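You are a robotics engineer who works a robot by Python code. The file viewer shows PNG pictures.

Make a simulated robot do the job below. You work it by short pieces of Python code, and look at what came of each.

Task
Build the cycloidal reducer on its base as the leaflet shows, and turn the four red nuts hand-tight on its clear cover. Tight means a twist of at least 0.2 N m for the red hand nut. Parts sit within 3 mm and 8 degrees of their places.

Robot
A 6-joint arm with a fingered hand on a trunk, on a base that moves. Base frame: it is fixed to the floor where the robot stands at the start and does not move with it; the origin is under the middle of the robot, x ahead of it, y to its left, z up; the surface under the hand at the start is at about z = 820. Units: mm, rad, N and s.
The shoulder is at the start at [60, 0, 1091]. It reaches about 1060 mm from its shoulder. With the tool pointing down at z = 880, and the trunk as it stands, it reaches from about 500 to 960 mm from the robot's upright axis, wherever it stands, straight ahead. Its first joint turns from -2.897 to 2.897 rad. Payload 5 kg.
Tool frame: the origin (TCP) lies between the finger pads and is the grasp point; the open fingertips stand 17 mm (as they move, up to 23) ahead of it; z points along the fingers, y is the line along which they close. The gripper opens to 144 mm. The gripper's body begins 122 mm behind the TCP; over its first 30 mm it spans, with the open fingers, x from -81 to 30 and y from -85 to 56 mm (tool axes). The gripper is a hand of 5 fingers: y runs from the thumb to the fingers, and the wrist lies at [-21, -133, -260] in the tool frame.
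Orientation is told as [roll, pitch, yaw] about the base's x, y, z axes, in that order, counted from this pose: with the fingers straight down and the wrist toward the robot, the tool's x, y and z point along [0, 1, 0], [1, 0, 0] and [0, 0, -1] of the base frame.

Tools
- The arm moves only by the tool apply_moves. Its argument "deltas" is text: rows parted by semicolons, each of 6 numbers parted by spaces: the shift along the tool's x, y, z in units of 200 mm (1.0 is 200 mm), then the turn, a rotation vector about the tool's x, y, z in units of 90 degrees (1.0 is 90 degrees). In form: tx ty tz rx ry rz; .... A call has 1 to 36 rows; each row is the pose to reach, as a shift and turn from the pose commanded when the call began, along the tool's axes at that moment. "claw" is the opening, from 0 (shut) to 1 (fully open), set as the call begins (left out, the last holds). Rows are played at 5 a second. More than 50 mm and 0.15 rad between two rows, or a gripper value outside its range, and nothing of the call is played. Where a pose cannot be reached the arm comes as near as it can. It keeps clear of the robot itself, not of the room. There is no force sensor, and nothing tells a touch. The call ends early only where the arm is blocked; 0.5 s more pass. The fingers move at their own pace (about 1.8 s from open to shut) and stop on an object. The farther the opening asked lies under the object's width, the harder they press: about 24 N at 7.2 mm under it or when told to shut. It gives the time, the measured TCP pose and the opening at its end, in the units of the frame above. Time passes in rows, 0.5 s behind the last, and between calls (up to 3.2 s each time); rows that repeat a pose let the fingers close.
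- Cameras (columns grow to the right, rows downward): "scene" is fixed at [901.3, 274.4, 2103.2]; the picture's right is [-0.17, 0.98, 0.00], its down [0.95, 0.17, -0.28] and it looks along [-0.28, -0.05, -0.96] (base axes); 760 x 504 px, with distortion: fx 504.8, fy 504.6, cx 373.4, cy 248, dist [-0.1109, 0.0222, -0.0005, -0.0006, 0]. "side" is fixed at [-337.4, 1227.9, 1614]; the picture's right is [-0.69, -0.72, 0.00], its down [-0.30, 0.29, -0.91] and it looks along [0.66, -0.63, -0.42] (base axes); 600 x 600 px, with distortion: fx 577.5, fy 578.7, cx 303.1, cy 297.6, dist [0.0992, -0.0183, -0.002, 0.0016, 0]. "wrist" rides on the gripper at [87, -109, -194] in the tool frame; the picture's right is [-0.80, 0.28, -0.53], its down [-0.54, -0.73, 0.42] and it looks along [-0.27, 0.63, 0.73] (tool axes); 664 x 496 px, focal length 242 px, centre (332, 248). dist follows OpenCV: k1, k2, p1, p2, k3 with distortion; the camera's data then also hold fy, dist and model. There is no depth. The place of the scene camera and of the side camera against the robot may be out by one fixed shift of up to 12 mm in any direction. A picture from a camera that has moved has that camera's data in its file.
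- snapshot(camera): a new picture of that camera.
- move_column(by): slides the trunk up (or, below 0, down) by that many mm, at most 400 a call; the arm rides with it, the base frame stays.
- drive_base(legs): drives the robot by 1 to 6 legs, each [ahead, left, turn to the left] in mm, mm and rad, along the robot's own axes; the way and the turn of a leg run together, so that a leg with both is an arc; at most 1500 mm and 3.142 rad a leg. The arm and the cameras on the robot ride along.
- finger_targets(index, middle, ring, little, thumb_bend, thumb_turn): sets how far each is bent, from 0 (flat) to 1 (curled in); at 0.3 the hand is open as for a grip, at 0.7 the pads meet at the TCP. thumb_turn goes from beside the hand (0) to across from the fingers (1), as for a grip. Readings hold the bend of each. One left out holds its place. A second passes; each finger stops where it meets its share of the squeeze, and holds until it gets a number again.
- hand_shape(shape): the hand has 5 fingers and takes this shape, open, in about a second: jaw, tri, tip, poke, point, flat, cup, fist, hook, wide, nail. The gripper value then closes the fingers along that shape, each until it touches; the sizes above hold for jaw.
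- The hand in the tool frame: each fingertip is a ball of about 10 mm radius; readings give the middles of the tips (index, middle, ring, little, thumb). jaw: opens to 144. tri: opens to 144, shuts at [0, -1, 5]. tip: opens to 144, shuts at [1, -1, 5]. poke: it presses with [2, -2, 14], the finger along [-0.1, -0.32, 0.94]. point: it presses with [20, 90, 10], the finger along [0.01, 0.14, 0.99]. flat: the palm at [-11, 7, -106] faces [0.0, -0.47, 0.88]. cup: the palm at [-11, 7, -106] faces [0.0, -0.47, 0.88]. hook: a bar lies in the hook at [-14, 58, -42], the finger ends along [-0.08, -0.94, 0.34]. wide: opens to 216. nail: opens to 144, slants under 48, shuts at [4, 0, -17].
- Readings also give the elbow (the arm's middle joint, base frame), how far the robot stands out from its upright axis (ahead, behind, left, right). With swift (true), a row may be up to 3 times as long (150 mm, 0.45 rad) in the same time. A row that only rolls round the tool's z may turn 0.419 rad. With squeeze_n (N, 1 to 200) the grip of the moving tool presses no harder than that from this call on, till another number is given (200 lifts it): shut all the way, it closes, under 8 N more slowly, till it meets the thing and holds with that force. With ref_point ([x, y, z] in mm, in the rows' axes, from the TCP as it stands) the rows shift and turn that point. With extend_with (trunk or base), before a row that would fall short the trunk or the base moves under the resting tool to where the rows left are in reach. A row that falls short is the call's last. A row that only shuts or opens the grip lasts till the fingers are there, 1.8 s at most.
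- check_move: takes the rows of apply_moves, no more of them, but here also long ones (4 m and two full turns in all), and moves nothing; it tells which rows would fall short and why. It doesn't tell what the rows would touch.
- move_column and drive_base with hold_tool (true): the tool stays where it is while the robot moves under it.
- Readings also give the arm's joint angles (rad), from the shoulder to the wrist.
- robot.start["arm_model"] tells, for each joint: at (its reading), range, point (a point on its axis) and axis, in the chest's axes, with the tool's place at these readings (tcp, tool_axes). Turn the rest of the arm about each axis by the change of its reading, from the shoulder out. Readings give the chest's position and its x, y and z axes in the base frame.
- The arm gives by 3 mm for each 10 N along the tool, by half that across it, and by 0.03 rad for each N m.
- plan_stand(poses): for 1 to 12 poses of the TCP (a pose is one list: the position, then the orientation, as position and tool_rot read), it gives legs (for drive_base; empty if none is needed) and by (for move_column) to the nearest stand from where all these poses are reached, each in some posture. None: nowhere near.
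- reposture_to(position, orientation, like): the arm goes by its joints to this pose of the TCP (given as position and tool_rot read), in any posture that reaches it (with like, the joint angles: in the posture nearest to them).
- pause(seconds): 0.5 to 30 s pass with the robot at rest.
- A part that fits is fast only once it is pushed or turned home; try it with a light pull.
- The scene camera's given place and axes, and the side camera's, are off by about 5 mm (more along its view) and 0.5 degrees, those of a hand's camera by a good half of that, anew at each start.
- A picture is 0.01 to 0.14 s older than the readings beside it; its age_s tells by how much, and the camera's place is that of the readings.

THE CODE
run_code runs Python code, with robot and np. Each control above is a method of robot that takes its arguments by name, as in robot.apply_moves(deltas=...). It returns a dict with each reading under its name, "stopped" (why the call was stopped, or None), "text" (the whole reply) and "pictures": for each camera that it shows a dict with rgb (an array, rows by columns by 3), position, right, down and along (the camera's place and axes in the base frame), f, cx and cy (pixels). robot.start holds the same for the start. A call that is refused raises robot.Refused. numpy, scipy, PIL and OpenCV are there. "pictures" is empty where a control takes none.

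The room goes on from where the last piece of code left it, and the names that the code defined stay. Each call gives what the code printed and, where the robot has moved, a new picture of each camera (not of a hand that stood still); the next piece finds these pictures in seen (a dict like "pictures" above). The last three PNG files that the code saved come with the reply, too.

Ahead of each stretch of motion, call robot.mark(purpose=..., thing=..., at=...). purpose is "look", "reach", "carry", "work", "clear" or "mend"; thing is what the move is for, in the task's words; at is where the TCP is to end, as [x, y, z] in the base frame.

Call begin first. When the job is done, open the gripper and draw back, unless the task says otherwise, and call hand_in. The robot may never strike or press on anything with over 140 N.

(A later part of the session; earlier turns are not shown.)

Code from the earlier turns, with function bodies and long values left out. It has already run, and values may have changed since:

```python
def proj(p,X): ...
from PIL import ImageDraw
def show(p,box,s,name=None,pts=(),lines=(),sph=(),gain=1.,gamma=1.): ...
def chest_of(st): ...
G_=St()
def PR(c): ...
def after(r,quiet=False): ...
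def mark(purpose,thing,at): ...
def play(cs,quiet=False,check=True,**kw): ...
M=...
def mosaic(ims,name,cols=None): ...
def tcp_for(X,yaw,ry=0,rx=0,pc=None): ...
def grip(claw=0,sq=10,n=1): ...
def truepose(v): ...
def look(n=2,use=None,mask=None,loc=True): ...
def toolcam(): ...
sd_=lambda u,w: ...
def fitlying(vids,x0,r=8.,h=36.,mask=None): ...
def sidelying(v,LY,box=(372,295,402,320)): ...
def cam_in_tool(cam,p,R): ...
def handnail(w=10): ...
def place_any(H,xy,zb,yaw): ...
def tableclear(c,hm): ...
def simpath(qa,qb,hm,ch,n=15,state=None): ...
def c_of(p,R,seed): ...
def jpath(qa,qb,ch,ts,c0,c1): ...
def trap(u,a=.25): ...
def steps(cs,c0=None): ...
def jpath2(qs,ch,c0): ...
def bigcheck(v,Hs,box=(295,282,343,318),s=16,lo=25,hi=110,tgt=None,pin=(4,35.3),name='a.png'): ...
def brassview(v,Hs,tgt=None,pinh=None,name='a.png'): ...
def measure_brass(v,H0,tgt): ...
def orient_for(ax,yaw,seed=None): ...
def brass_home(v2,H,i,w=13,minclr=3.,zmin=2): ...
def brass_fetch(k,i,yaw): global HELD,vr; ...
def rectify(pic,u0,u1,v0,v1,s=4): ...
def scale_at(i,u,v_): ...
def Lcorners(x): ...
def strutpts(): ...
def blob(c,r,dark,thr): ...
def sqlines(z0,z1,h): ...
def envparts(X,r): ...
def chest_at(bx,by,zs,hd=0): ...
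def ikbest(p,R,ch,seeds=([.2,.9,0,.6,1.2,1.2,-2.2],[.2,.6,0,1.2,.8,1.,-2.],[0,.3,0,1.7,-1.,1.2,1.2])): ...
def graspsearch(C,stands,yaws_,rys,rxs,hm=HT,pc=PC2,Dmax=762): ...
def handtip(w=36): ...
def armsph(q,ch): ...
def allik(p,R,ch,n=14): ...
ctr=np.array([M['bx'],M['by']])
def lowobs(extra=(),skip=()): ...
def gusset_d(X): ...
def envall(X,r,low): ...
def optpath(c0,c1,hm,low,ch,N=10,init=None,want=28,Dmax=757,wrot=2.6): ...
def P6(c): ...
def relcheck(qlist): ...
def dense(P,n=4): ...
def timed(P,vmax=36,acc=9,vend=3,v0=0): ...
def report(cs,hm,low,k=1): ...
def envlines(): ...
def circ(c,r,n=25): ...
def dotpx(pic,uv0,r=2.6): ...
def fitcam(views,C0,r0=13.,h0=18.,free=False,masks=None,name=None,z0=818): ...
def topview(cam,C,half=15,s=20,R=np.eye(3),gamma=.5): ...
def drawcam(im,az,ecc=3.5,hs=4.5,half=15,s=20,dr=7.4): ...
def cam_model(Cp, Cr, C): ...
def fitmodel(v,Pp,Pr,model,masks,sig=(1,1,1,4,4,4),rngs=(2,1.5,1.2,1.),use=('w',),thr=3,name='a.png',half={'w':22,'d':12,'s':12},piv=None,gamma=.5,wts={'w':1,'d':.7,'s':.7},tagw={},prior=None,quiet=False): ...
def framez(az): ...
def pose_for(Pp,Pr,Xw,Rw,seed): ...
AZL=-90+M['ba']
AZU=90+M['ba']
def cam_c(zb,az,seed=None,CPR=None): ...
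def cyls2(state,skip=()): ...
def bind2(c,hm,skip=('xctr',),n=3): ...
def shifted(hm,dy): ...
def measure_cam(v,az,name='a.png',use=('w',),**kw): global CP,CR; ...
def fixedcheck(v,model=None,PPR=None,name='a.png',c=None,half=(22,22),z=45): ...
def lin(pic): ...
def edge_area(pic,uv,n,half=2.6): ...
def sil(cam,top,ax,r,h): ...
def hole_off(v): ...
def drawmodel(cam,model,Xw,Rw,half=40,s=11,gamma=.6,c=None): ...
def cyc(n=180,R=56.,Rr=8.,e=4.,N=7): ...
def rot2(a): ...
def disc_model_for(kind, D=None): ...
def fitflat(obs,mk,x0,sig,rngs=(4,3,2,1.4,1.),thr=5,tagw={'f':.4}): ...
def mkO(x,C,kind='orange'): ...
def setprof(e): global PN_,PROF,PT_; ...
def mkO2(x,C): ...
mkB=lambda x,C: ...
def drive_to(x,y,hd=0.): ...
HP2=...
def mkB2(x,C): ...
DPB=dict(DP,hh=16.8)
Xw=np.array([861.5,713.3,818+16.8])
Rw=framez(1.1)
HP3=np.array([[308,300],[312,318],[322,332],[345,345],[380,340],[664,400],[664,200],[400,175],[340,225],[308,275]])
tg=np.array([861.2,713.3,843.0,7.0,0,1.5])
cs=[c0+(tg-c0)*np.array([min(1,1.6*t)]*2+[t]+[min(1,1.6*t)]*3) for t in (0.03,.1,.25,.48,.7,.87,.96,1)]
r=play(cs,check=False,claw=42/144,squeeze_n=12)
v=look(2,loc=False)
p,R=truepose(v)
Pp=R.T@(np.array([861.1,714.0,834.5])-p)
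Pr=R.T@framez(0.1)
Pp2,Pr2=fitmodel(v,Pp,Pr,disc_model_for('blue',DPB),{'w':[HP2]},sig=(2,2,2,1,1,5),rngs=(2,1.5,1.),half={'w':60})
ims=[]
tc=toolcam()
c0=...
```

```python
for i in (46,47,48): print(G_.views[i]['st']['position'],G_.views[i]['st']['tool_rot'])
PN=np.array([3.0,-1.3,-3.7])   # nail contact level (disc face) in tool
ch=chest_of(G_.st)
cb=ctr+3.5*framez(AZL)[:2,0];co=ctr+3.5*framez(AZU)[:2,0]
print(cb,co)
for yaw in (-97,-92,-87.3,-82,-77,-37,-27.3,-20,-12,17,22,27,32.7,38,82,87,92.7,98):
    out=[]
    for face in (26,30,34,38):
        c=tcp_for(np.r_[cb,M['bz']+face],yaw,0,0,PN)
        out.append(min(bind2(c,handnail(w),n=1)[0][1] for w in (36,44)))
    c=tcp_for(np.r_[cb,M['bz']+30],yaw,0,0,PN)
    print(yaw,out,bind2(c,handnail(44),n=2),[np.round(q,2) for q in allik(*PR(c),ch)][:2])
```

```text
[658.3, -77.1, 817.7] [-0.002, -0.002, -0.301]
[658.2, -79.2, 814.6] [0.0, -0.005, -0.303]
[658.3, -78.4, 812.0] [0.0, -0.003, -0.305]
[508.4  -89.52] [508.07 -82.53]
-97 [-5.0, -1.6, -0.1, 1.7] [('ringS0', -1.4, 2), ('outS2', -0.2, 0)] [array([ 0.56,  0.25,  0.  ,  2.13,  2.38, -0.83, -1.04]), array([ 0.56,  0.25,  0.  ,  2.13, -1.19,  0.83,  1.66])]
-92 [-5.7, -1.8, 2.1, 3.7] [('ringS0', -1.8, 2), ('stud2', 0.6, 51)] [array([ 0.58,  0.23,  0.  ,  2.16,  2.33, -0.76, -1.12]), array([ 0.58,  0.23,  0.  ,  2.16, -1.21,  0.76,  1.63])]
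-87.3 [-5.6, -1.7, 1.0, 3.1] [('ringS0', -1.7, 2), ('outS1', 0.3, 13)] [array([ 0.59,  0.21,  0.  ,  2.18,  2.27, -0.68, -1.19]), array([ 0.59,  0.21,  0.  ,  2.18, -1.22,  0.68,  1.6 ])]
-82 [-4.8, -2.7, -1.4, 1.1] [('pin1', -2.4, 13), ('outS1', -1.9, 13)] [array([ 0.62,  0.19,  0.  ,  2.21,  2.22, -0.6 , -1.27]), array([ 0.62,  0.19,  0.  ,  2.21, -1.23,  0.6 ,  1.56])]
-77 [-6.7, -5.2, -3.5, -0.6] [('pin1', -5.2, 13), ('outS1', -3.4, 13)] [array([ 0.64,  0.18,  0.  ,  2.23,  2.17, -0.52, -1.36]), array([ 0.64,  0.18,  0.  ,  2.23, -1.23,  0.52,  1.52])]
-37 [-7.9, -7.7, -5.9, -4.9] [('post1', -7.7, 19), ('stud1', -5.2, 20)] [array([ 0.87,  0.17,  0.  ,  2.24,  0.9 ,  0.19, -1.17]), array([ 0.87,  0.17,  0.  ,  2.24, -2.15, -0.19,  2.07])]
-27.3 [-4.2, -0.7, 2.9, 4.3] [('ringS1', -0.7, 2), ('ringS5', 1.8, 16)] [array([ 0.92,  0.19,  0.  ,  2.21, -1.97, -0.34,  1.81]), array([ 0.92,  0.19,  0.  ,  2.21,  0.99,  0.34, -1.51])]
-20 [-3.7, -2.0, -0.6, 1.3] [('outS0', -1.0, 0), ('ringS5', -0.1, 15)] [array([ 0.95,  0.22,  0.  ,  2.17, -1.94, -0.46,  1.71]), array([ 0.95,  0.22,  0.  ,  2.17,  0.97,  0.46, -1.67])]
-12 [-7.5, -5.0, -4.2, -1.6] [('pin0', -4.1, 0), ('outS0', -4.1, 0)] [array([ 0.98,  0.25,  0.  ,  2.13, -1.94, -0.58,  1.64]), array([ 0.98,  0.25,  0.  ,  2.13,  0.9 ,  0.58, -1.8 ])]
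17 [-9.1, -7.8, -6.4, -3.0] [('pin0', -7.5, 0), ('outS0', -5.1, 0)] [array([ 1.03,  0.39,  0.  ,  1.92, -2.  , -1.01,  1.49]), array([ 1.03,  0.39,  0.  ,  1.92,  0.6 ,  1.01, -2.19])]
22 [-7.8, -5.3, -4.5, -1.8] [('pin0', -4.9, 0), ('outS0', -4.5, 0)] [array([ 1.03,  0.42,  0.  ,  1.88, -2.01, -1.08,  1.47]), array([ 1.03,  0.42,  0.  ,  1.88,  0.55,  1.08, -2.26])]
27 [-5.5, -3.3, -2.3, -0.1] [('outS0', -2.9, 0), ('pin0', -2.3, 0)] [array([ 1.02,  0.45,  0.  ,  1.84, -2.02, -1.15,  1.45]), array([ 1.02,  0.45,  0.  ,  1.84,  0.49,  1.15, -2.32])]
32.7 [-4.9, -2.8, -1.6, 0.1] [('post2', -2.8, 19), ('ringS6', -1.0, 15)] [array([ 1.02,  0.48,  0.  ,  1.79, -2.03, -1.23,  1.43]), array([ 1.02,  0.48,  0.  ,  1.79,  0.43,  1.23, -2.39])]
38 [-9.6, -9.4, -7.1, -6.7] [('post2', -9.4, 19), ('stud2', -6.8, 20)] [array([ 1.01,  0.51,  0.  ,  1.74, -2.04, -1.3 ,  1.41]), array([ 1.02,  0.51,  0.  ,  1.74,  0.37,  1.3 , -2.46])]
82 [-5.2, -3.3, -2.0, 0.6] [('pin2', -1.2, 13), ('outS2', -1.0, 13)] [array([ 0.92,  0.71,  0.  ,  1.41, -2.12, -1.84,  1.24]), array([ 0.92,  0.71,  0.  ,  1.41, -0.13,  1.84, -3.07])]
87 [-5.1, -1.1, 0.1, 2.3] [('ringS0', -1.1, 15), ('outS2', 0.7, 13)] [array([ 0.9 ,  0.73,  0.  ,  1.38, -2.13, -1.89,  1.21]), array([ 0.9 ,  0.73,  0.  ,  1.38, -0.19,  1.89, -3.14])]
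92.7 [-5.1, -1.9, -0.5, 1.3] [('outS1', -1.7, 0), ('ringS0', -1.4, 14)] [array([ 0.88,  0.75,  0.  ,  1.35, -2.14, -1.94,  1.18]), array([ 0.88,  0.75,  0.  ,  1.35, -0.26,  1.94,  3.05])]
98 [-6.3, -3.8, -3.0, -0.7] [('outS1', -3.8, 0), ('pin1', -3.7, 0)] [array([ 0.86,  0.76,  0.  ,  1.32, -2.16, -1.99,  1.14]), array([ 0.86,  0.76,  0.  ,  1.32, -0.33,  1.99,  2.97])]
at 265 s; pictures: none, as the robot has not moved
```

```python
BL=np.array([860.8,714.0])
cg=tcp_for(np.r_[BL,826.0],30.1,0,0,np.array([2.8,-1.0,-3.4]))
print(cg,[q.round(2) for q in allik(*PR(cg),ch)][:2])
mark('mend','blue disc',cg)
c0=G_.c.copy()
play([c0+[0,0,5,0,0,0],c0+[0,0,12,1,0,-.3],c0+[0,0,18,4,0,-.8],c0+[0,0,20,7,0,-1.2]],check=False)
r=robot.hand_shape(shape='nail');after(r)
c1=G_.c.copy();ch_=cg+[0,0,34,0,0,0]
cs=[c1+(ch_-c1)*s for s in (.08,.22,.4,.58,.75,.9,1)]+[cg+[0,0,dz,0,0,0] for dz in (27,18,10,5,3)]
r=play(cs,claw=46/144,squeeze_n=8)
print(r['fingertips'])
v=look(2,loc=False)
p,R=truepose(v)
Pp=R.T@(np.r_[BL,834.8]-p);Pr=R.T@framez(0.1)
print(Pp)
show(v['w'],(240,220,400,380),6,gamma=.55).save('b.png')
```

```text
[863.07 712.08 822.6   30.1    0.     0.  ] [array([-0.51,  1.03,  0.  ,  0.92, -2.96, -0.63, -3.01]), array([-0.51,  1.03,  0.  ,  0.92, -0.14,  0.63, -0.19])]
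t 266.0 v 93 cmd [861.2 713.3 863.   14.    0.    0.3] err [-0.4  0.7 -1. ] [ 0.11 -0.22  0.04] w 42.9 stop None q [-0.564, 0.981, 0.0, 0.911, -0.511, 0.759, 0.316] chest [70.6, 277.8, 1050.8]
t 266.9 v 93 cmd [861.2 713.3 863.   14.    0.    0.3] err [ 0.8  0.  -1.8] [ 0.23 -0.19  0.04] w 134.9 stop None q [-0.564, 0.983, 0.0, 0.908, -0.51, 0.761, 0.314] chest [70.6, 277.7, 1050.8]
t 269.8 v 93 cmd [863.07 712.08 825.6   30.1    0.     0.  ] err [ 0.43  0.62 -2.2 ] [ 0.08 -0.02 -0.36] w 43.6 stop None q [-0.51, 1.023, 0.0, 0.929, -0.141, 0.625, -0.185] chest [70.6, 277.7, 1050.9]
[[1.1, 33.0, -16.3], [-13.2, -4.9, -67.3], [-35.1, -9.9, -78.0], [-51.5, -11.5, -89.0], [2.3, -34.0, -17.0]]
[  2.45  -1.03 -11.16]
at 270 s; pictures: scene, wrist, side, b.png
```

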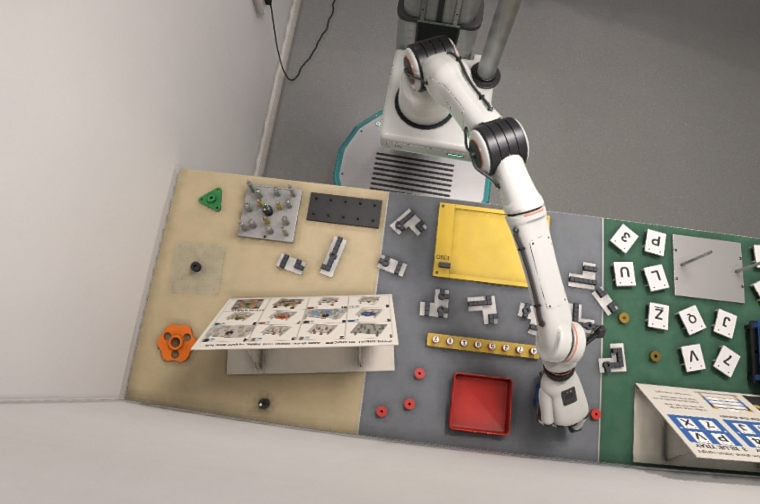

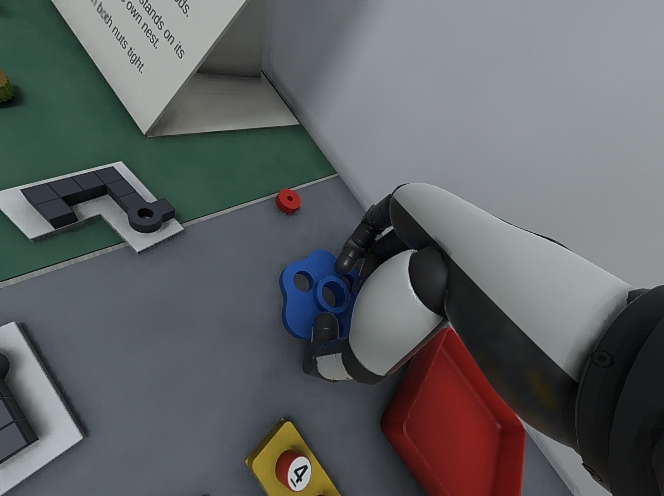

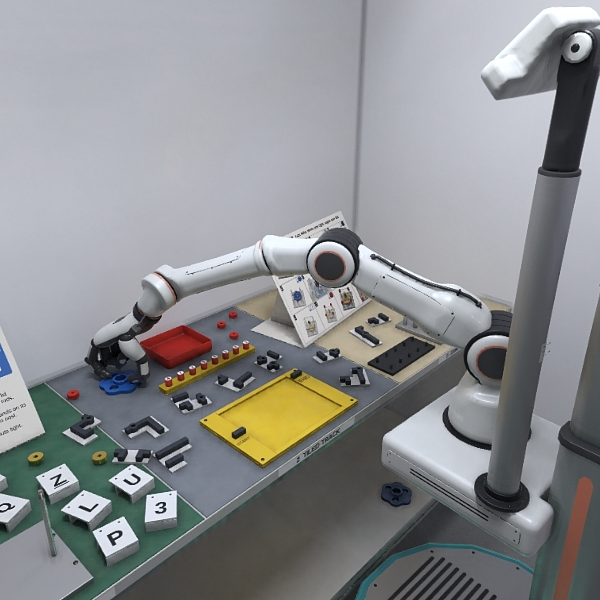

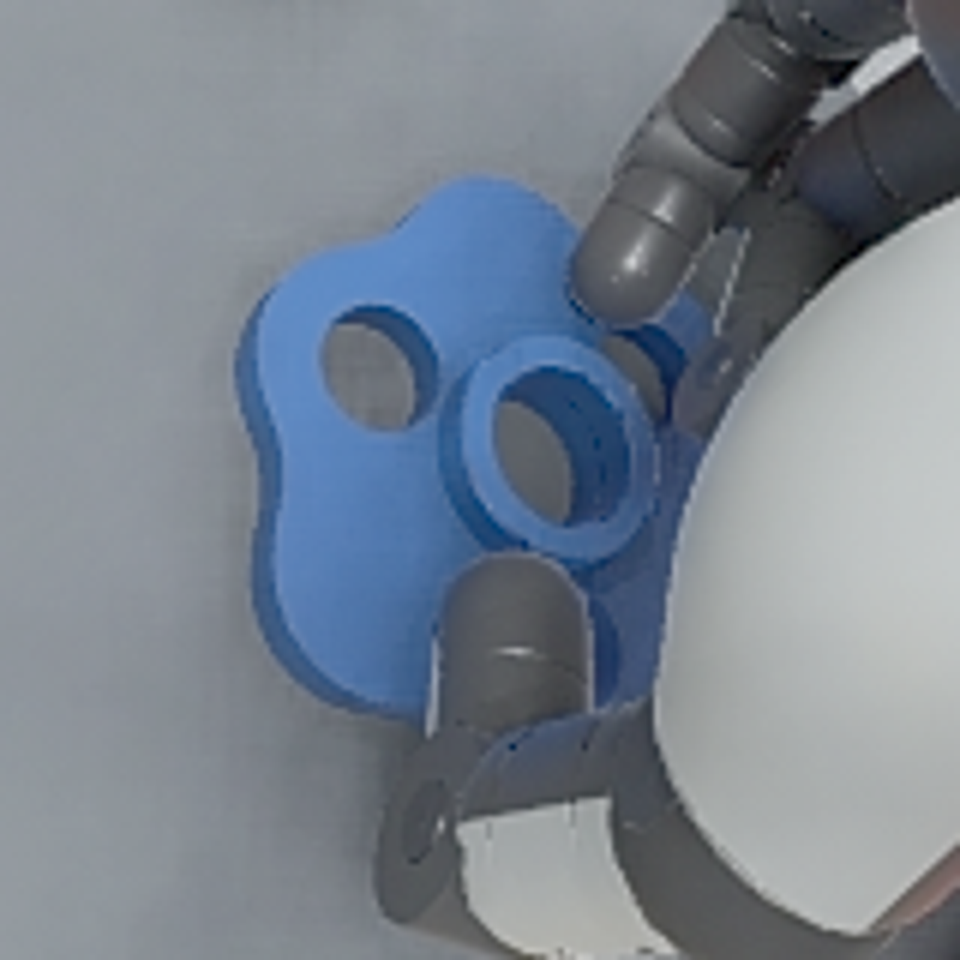

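```python
HPN=np.array([[308,340],[310,318],[320,309],[335,312],[341,335],[347,325],[352,285],[352,270],[340,277],[332,266],[340,240],[385,185],[400,172],[470,195],[664,280],[664,496],[296,496],[298,360]])
Pp2,Pr2=fitmodel(v,Pp,Pr,disc_model_for('blue',DPB),{'w':[HPN]},sig=(2,2,2,1,1,5),rngs=(2,1.5,1.),half={'w':60})
print(Pp2,p+R@Pp2,p)
```

```text
fit x [-0.09  0.01  0.75  0.01 -0.08  0.16] sd [0.12 0.19 0.35 0.29 0.31 0.2 ] n [149] cost 0.12
[  2.36  -1.02 -10.41] [860.86 713.93 834.05] [862.93 712.43 823.64]
at 270 s; pictures: a.png
```

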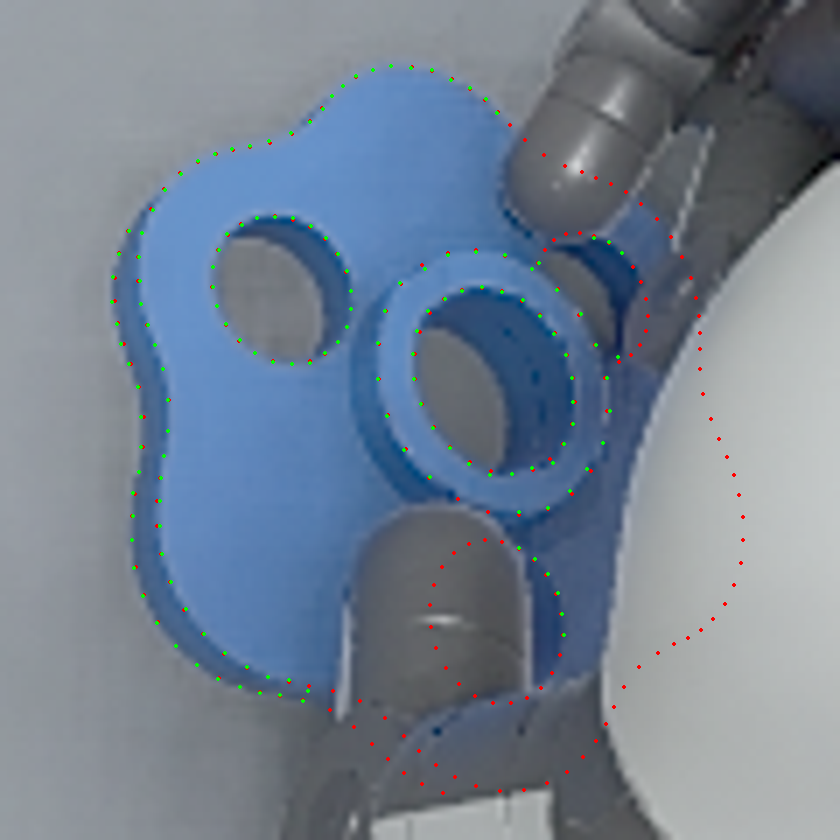

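```python
c=G_.c.copy();c[2]-=3.2
r=play([c],check=False);print(r['fingertips'][0],r['fingertips'][4])
r=grip(0,7,2)
mark('carry','blue disc',[508.4,-89.5,880])
c0=G_.c.copy()
r=play([c0+[0,0,dz,0,0,0] for dz in (3,8,15,22,27)],check=False)
v=look(2,loc=False)
print(G_.st['width'],G_.st['fingertips'])
show(v['w'],(240,220,400,380),6,gamma=.55).save('b.png')
```

```text
t 270.2 v 94 cmd [863.07 712.08 822.4   30.1    0.     0.  ] err [-0.27 -0.18  0.9 ] [ 0.27 -0.24 -0.31] w 44.0 stop None q [-0.51, 1.025, 0.0, 0.929, -0.138, 0.62, -0.185] chest [70.4, 277.6, 1050.9]
[2.2, 33.4, -17.6] [2.3, -34.0, -17.0]
t 271.1 v 94 cmd [863.07 712.08 822.4   30.1    0.     0.  ] err [ 0.13 -0.08  1.4 ] [ 0.23 -0.4  -0.19] w 32.6 stop None q [-0.508, 1.025, 0.0, 0.929, -0.138, 0.62, -0.185] chest [70.5, 277.6, 1050.8]
[3.2, 23.7, -15.7] [2.4, -31.9, -18.0]
t 272.6 v 94 cmd [863.07 712.08 849.4   30.1    0.     0.  ] err [-0.87  2.02 -2.  ] [ 0.21 -0.01 -0.31] w 27.7 stop None q [-0.51, 0.997, 0.0, 0.916, -0.157, 0.672, -0.195] chest [70.7, 277.7, 1050.8]
27.7 [[4.0, 23.3, -16.3], [-12.1, -4.3, -82.6], [-35.9, -7.6, -91.9], [-52.8, -8.0, -100.3], [2.9, -27.9, -16.7]]
at 273 s; pictures: scene, wrist, side, b.png
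```

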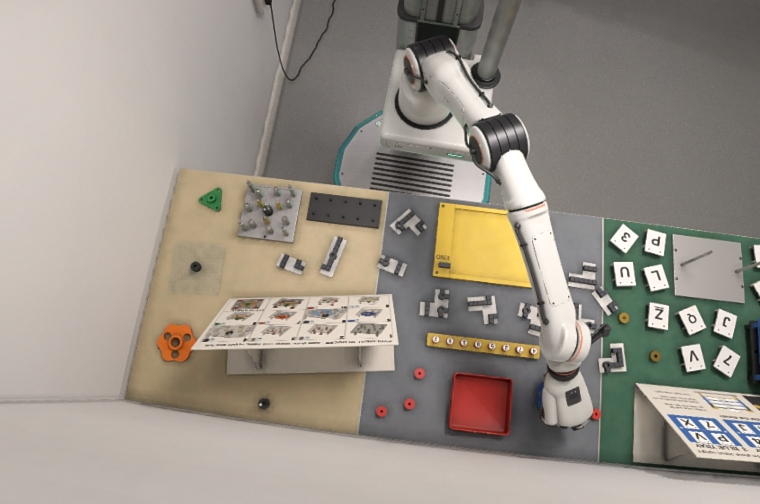

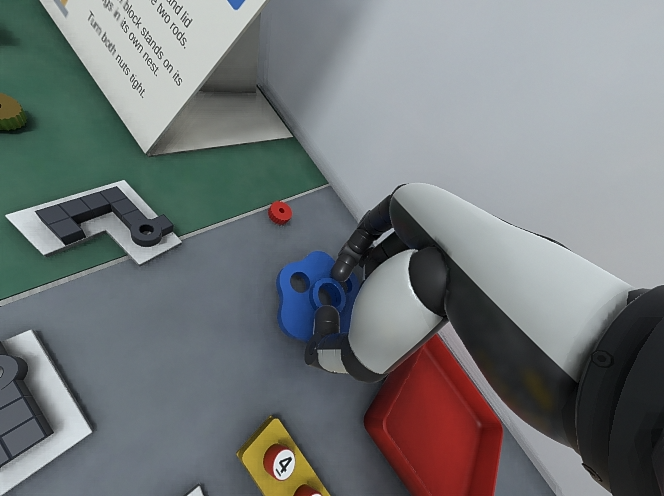

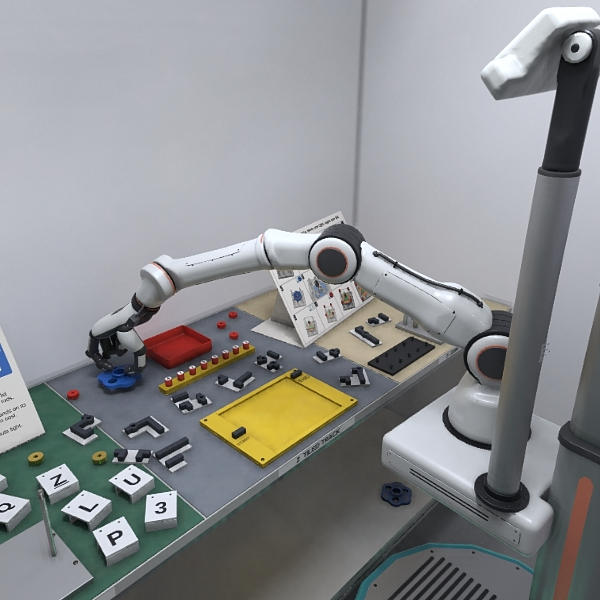

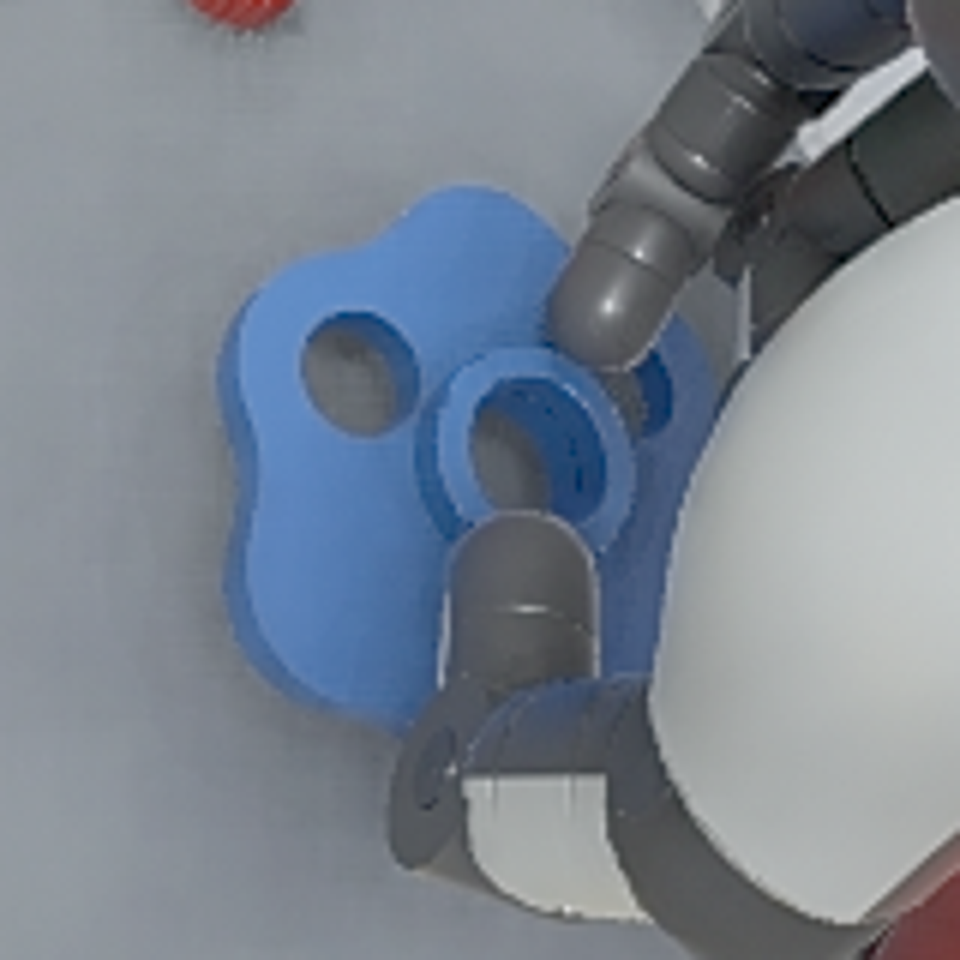

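```python
HPN=np.array([[309,342],[312,312],[320,303],[333,303],[342,313],[343,332],[347,325],[352,285],[349,280],[340,284],[329,276],[334,258],[342,240],[385,185],[400,172],[470,195],[664,280],[664,496],[296,496],[298,360]])
Pp3,Pr3=fitmodel(v,Pp2+[1.5,-1,2],Pr2,disc_model_for('blue',DPB),{'w':[HPN]},sig=(3,3,3,6,6,5),rngs=(3,2,1.5,1.),half={'w':60,'d':30})
p,R=truepose(v)
print(Pp3,p+R@Pp3,(R@Pr3).round(3))
```

```text
fit x [-0.32  0.13  2.99 -0.83  0.66  1.45] sd [0.13 0.21 0.4  0.33 0.33 0.2 ] n [133] cost 0.11
[ 3.53 -1.89 -5.42] [859.49 714.45 853.22] [[ 1.   -0.03  0.01]
 [-0.03 -1.    0.02]
 [ 0.01 -0.02 -1.  ]]
at 273 s; pictures: a.png
```

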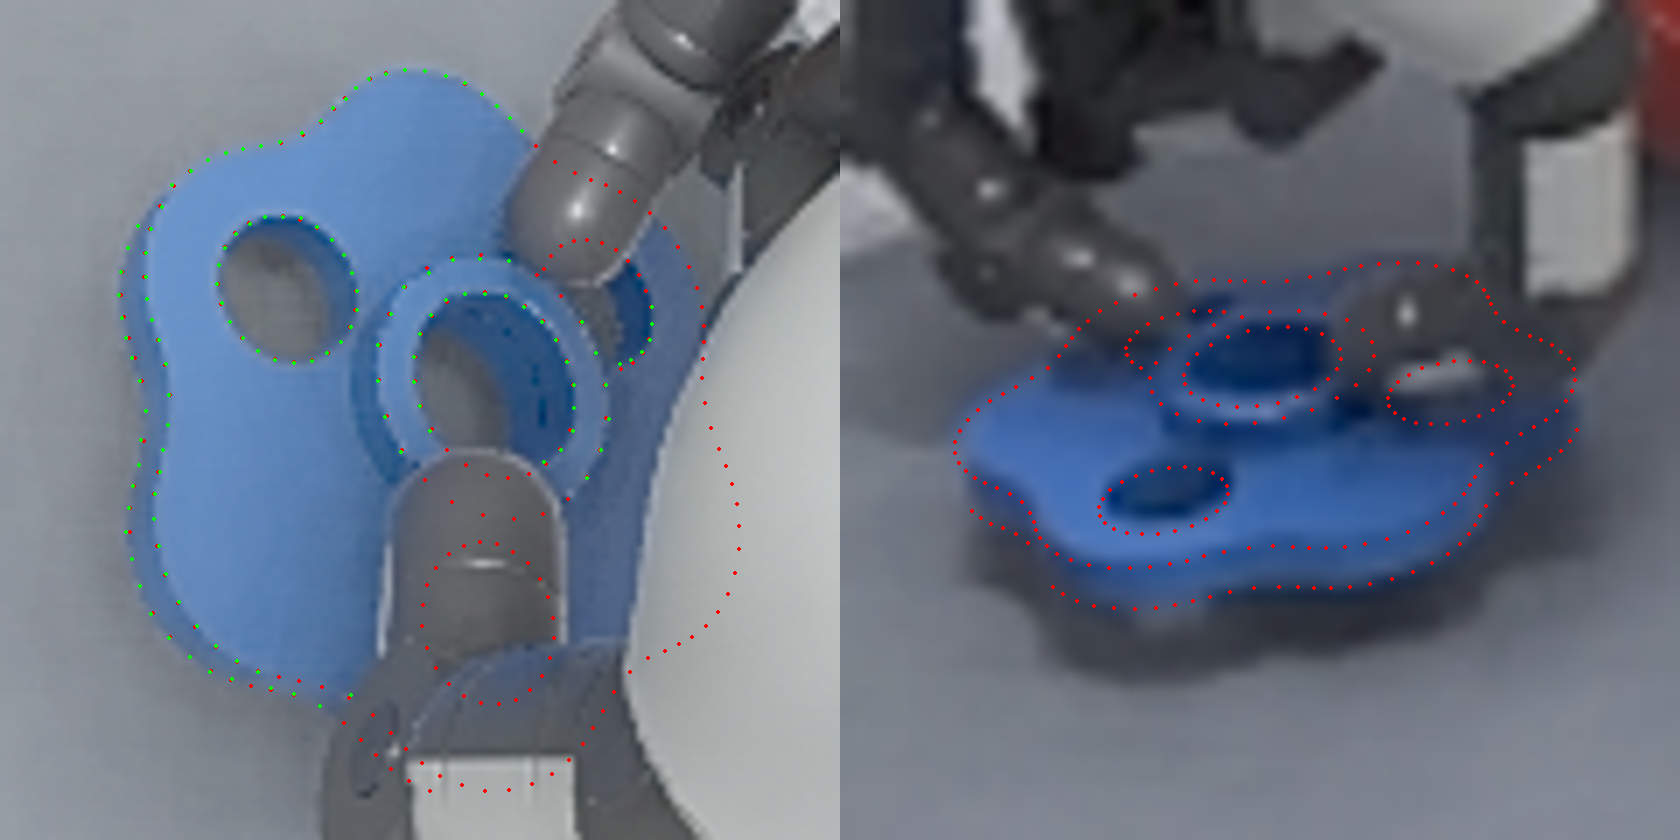

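```python
mark('mend','blue disc',[863,712,824])
c0=G_.c.copy()
r=play([c0+[0,0,-dz,0,0,0] for dz in (5,12,18,21.5,23.5,25,25.5)],check=False)
print(r['fingertips'][0],r['fingertips'][4])
v=look(2,loc=False)
p,R=truepose(v)
Pp4,Pr4=fitmodel(v,Pp3+[0,0,-5],Pr3,disc_model_for('blue',DPB),{'w':[HPN]},sig=(3,3,3,6,6,5),rngs=(3,2,1.5,1.),half={'w':60,'d':30})
print(Pp4,p+R@Pp4,(R@Pr4).round(3))
```

```text
t 274.2 v 95 cmd [863.07 712.08 823.9   30.1    0.     0.  ] err [-0.37  1.32  3.8 ] [ 0.16 -0.17 -0.36] w 28.5 stop None q [-0.51, 1.021, 0.0, 0.925, -0.143, 0.63, -0.185] chest [70.1, 277.3, 1050.9]
[4.2, 22.9, -17.3] [1.6, -27.7, -18.5]
fit x [ 0.04 -0.35  4.08  1.08 -0.32 -0.26] sd [0.12 0.18 0.36 0.32 0.31 0.19] n [136] cost 0.1
[ 3.58 -2.24 -6.34] [859.39 714.84 834.24] [[ 1.   -0.02 -0.  ]
 [-0.02 -1.    0.  ]
 [-0.   -0.   -1.  ]]
at 274 s; pictures: scene, wrist, side, a.png
```

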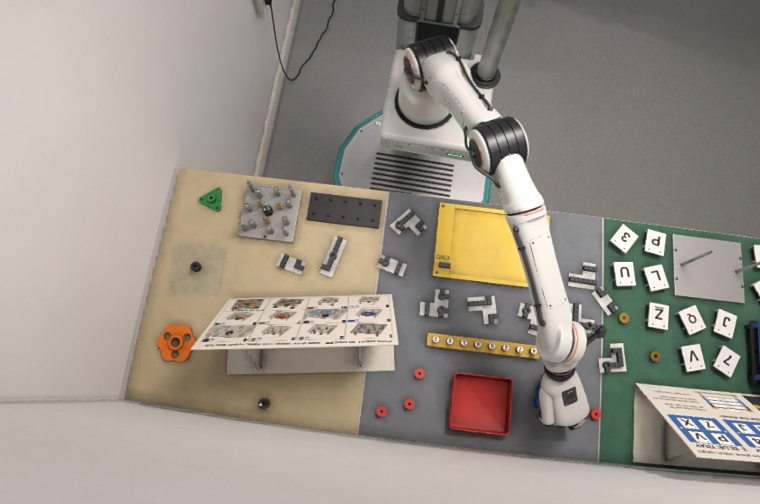

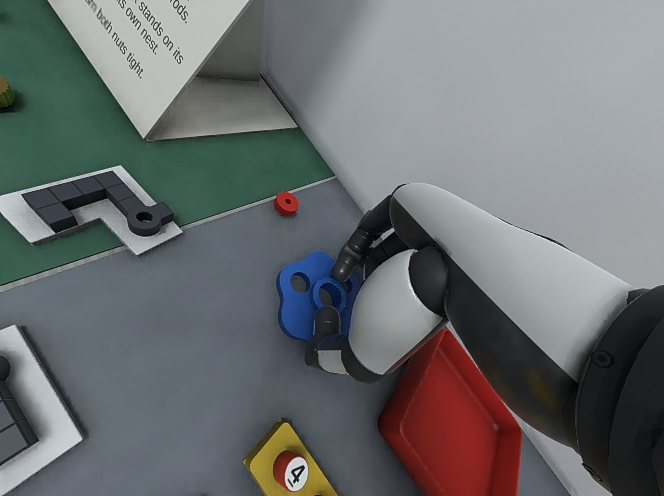

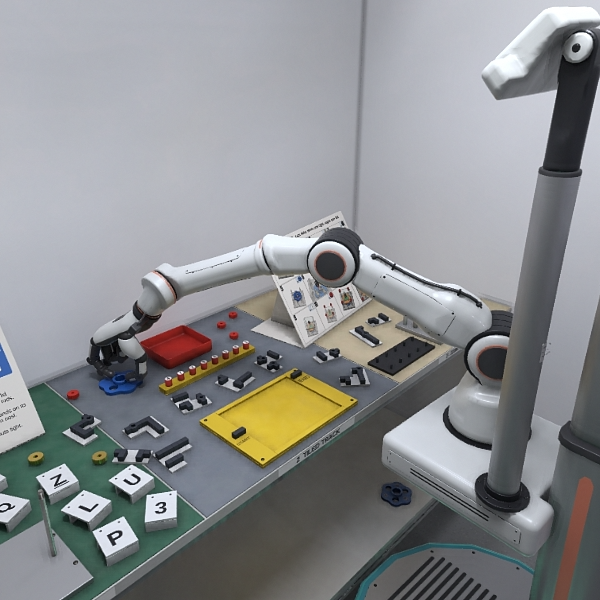

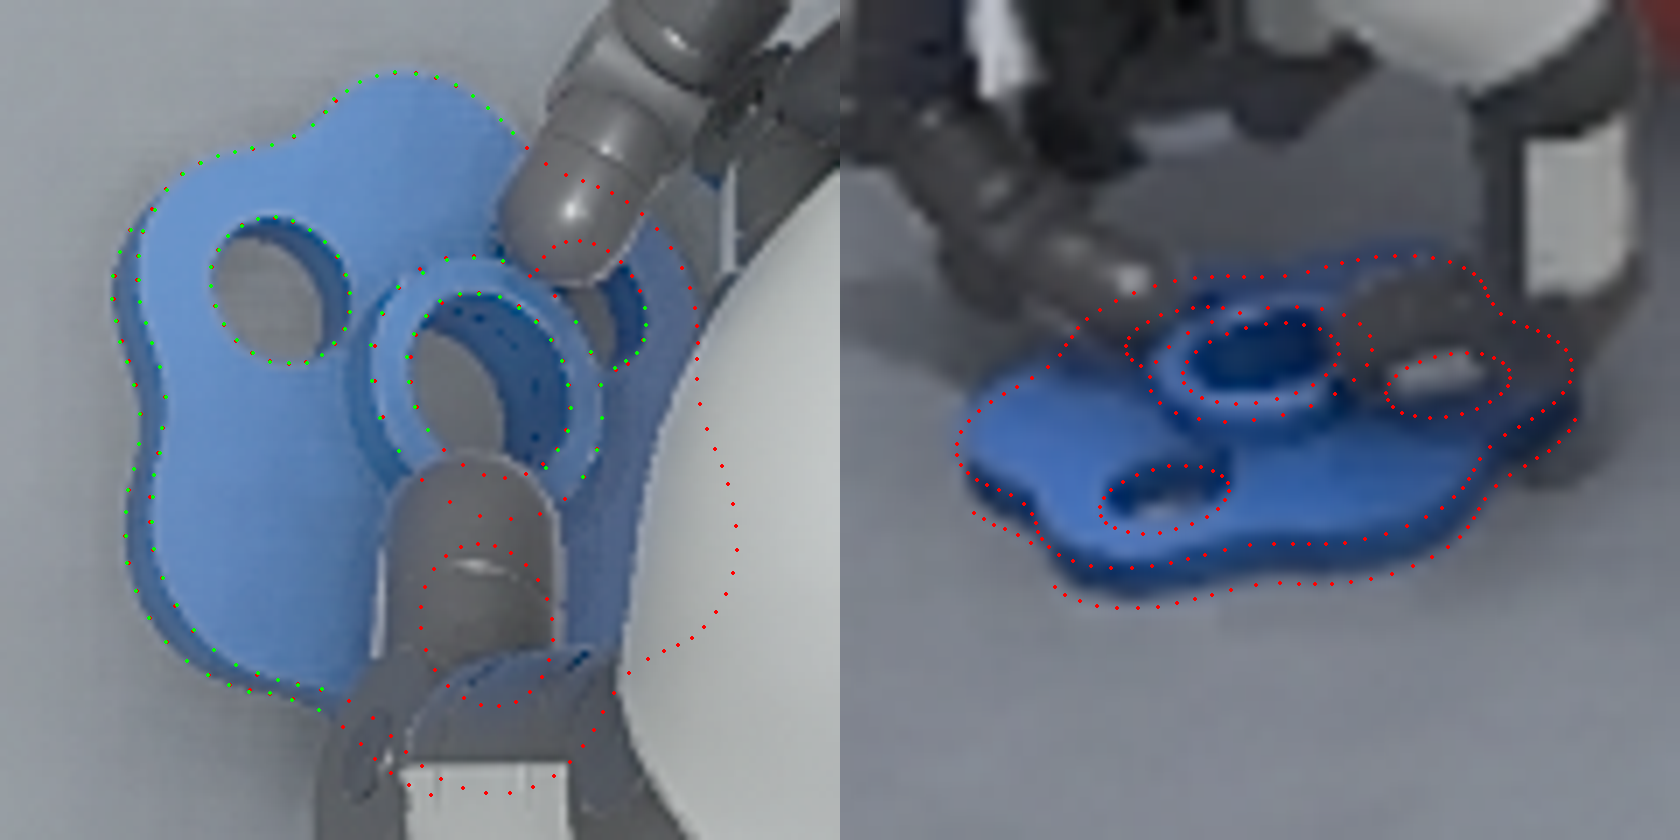

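```python
c=G_.c.copy();c[2]=828.5
r=play([c],check=False,claw=41/144,squeeze_n=7);print(r['fingertips'][0],r['fingertips'][4])
c[2]=825.9;c[:2]+=[-.5,.3]
r=play([c],check=False);print(r['fingertips'][0],r['fingertips'][4])
r=grip(0,7,4)
v=look(2,loc=False)
p,R=truepose(v)
Pp4,Pr4=fitmodel(v,Pp4+[0,0,-4],Pr4,disc_model_for('blue',DPB),{'w':[HPN]},sig=(3,3,3,6,6,5),rngs=(3,2,1.5,1.),half={'w':60,'d':30})
print(Pp4,p+R@Pp4,(R@Pr4).round(3))
```

```text
t 274.9 v 96 cmd [863.07 712.08 828.5   30.1    0.     0.  ] err [-1.07  2.52 -2.2 ] [ 0.11 -0.07 -0.31] w 30.2 stop None q [-0.51, 1.021, 0.0, 0.927, -0.145, 0.634, -0.187] chest [70.6, 277.7, 1050.7]
[3.2, 23.8, -16.3] [2.1, -28.4, -17.3]
t 275.7 v 96 cmd [862.57 712.38 825.9   30.1    0.     0.  ] err [-0.87  0.22 -1.3 ] [ 0.11 -0.07 -0.31] w 41.2 stop None q [-0.51, 1.023, 0.0, 0.929, -0.143, 0.628, -0.185] chest [70.6, 277.7, 1050.8]
[3.3, 31.5, -16.7] [1.7, -31.8, -18.2]
t 277.3 v 96 cmd [862.57 712.38 825.9   30.1    0.     0.  ] err [-0.57  0.82 -0.6 ] [ 0.11 -0.07 -0.31] w 29.5 stop None q [-0.51, 1.021, 0.0, 0.927, -0.143, 0.632, -0.187] chest [70.4, 277.6, 1050.9]
[1.8, 23.6, -15.9] [3.0, -28.4, -17.1]
fit x [ 0.29  0.85  2.27 -0.05  0.1  -0.08] sd [0.13 0.19 0.39 0.32 0.38 0.21] n [132] cost 0.11
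[ 3.87 -1.39 -8.07] [859.13 715.24 833.92] [[ 1.   -0.02 -0.01]
 [-0.02 -1.    0.  ]
 [-0.01 -0.   -1.  ]]
at 277 s; pictures: scene, wrist, side, a.png
```

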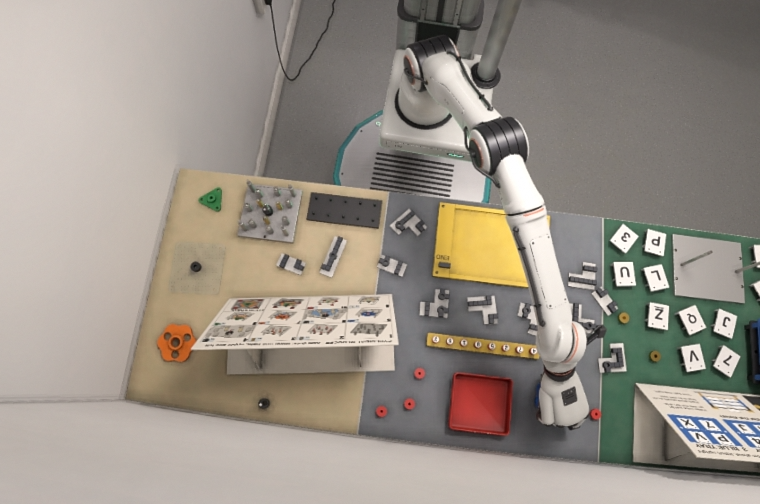

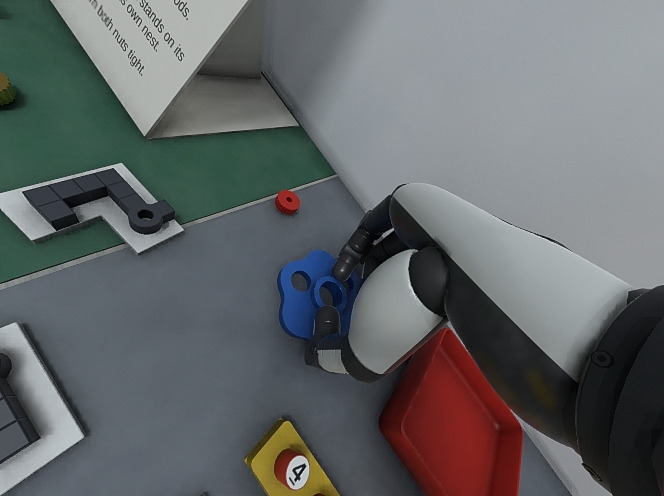

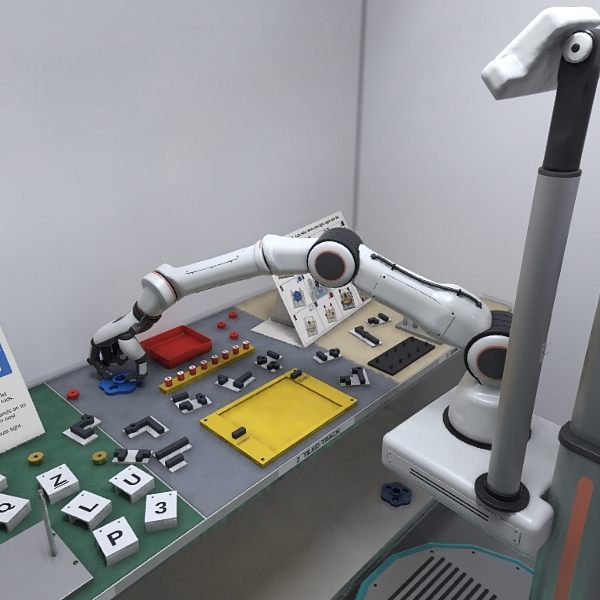

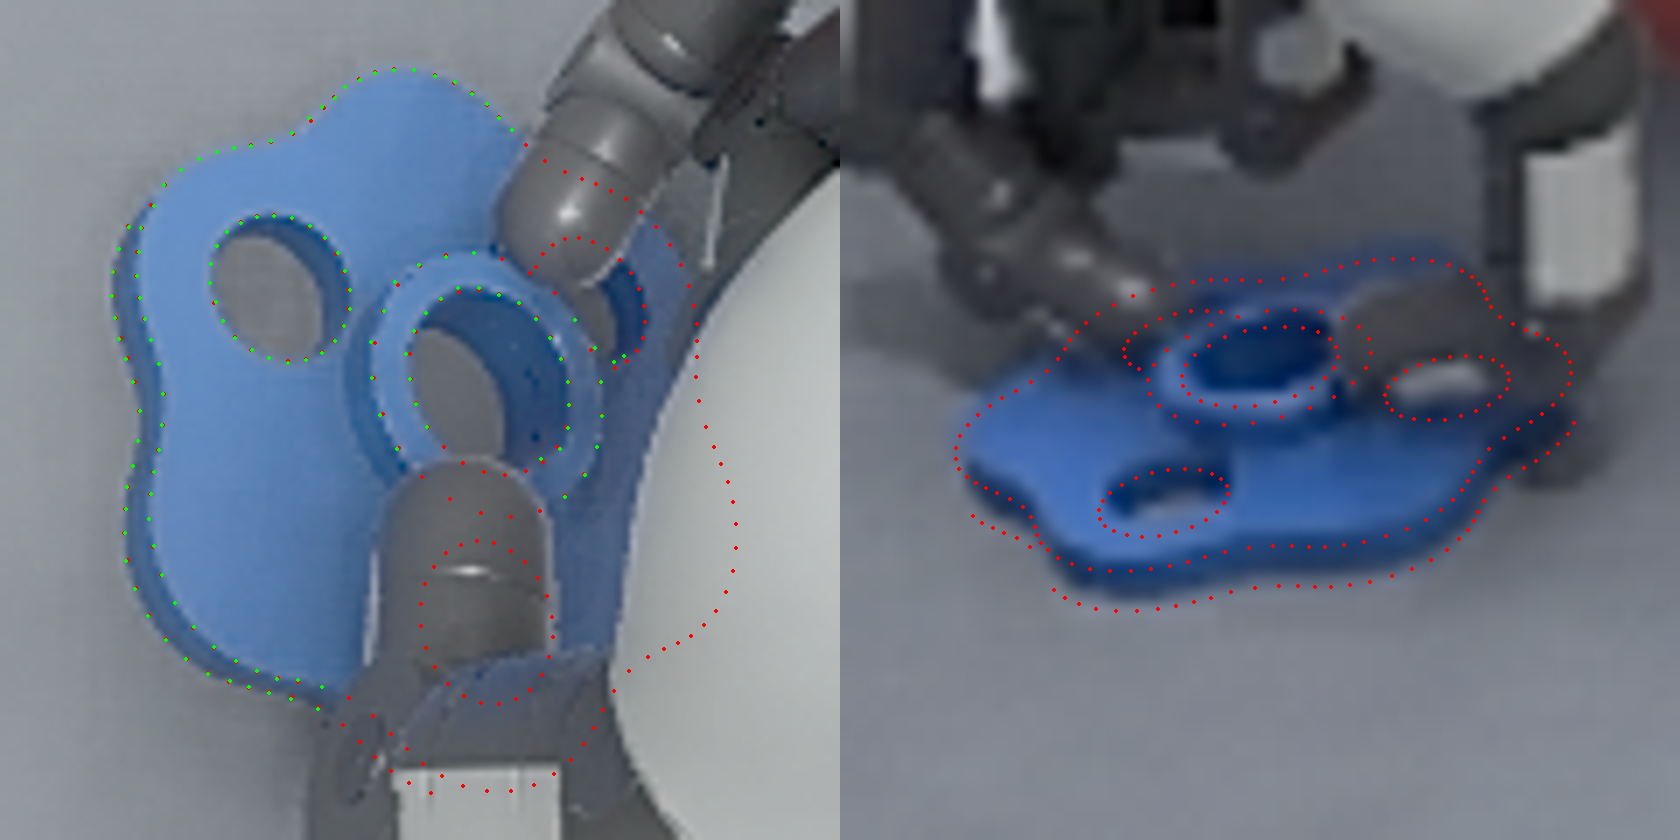

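```python
mark('carry','blue disc',[508.4,-89.5,880])
c0=G_.c.copy()
r=play([c0+[0,0,dz,0,0,0] for dz in (3,8,16,26,34,38)],check=False)
v=look(2,loc=False)
print(G_.st['width'],G_.st['fingertips'])
p,R=truepose(v)
Pp4,Pr4=fitmodel(v,Pp4,Pr4,disc_model_for('blue',DPB),{'w':[HPN]},sig=(3,3,3,6,6,5),rngs=(3,2,1.5,1.),half={'w':60,'d':30})
print(Pp4,p+R@Pp4,(R@Pr4).round(3))
```

```text
t 279.0 v 97 cmd [862.57 712.38 863.9   30.1    0.     0.  ] err [ 0.33  0.62 -2.1 ] [ 0.11 -0.07 -0.31] w 26.7 stop None q [-0.51, 0.981, 0.0, 0.908, -0.164, 0.7, -0.202] chest [70.7, 277.7, 1050.8]
26.7 [[3.8, 23.2, -15.3], [-12.3, -2.8, -83.0], [-35.2, -6.9, -91.4], [-51.8, -7.0, -99.9], [3.1, -26.8, -18.5]]
fit x [0.84 0.34 2.75 1.14 0.1  1.16] sd [0.13 0.23 0.44 0.34 0.32 0.2 ] n [135] cost 0.11
[ 4.71 -1.06 -5.32] [859.38 715.86 867.61] [[ 1.   -0.04 -0.03]
 [-0.04 -1.   -0.01]
 [-0.03  0.01 -1.  ]]
at 279 s; pictures: scene, wrist, side, a.png
```

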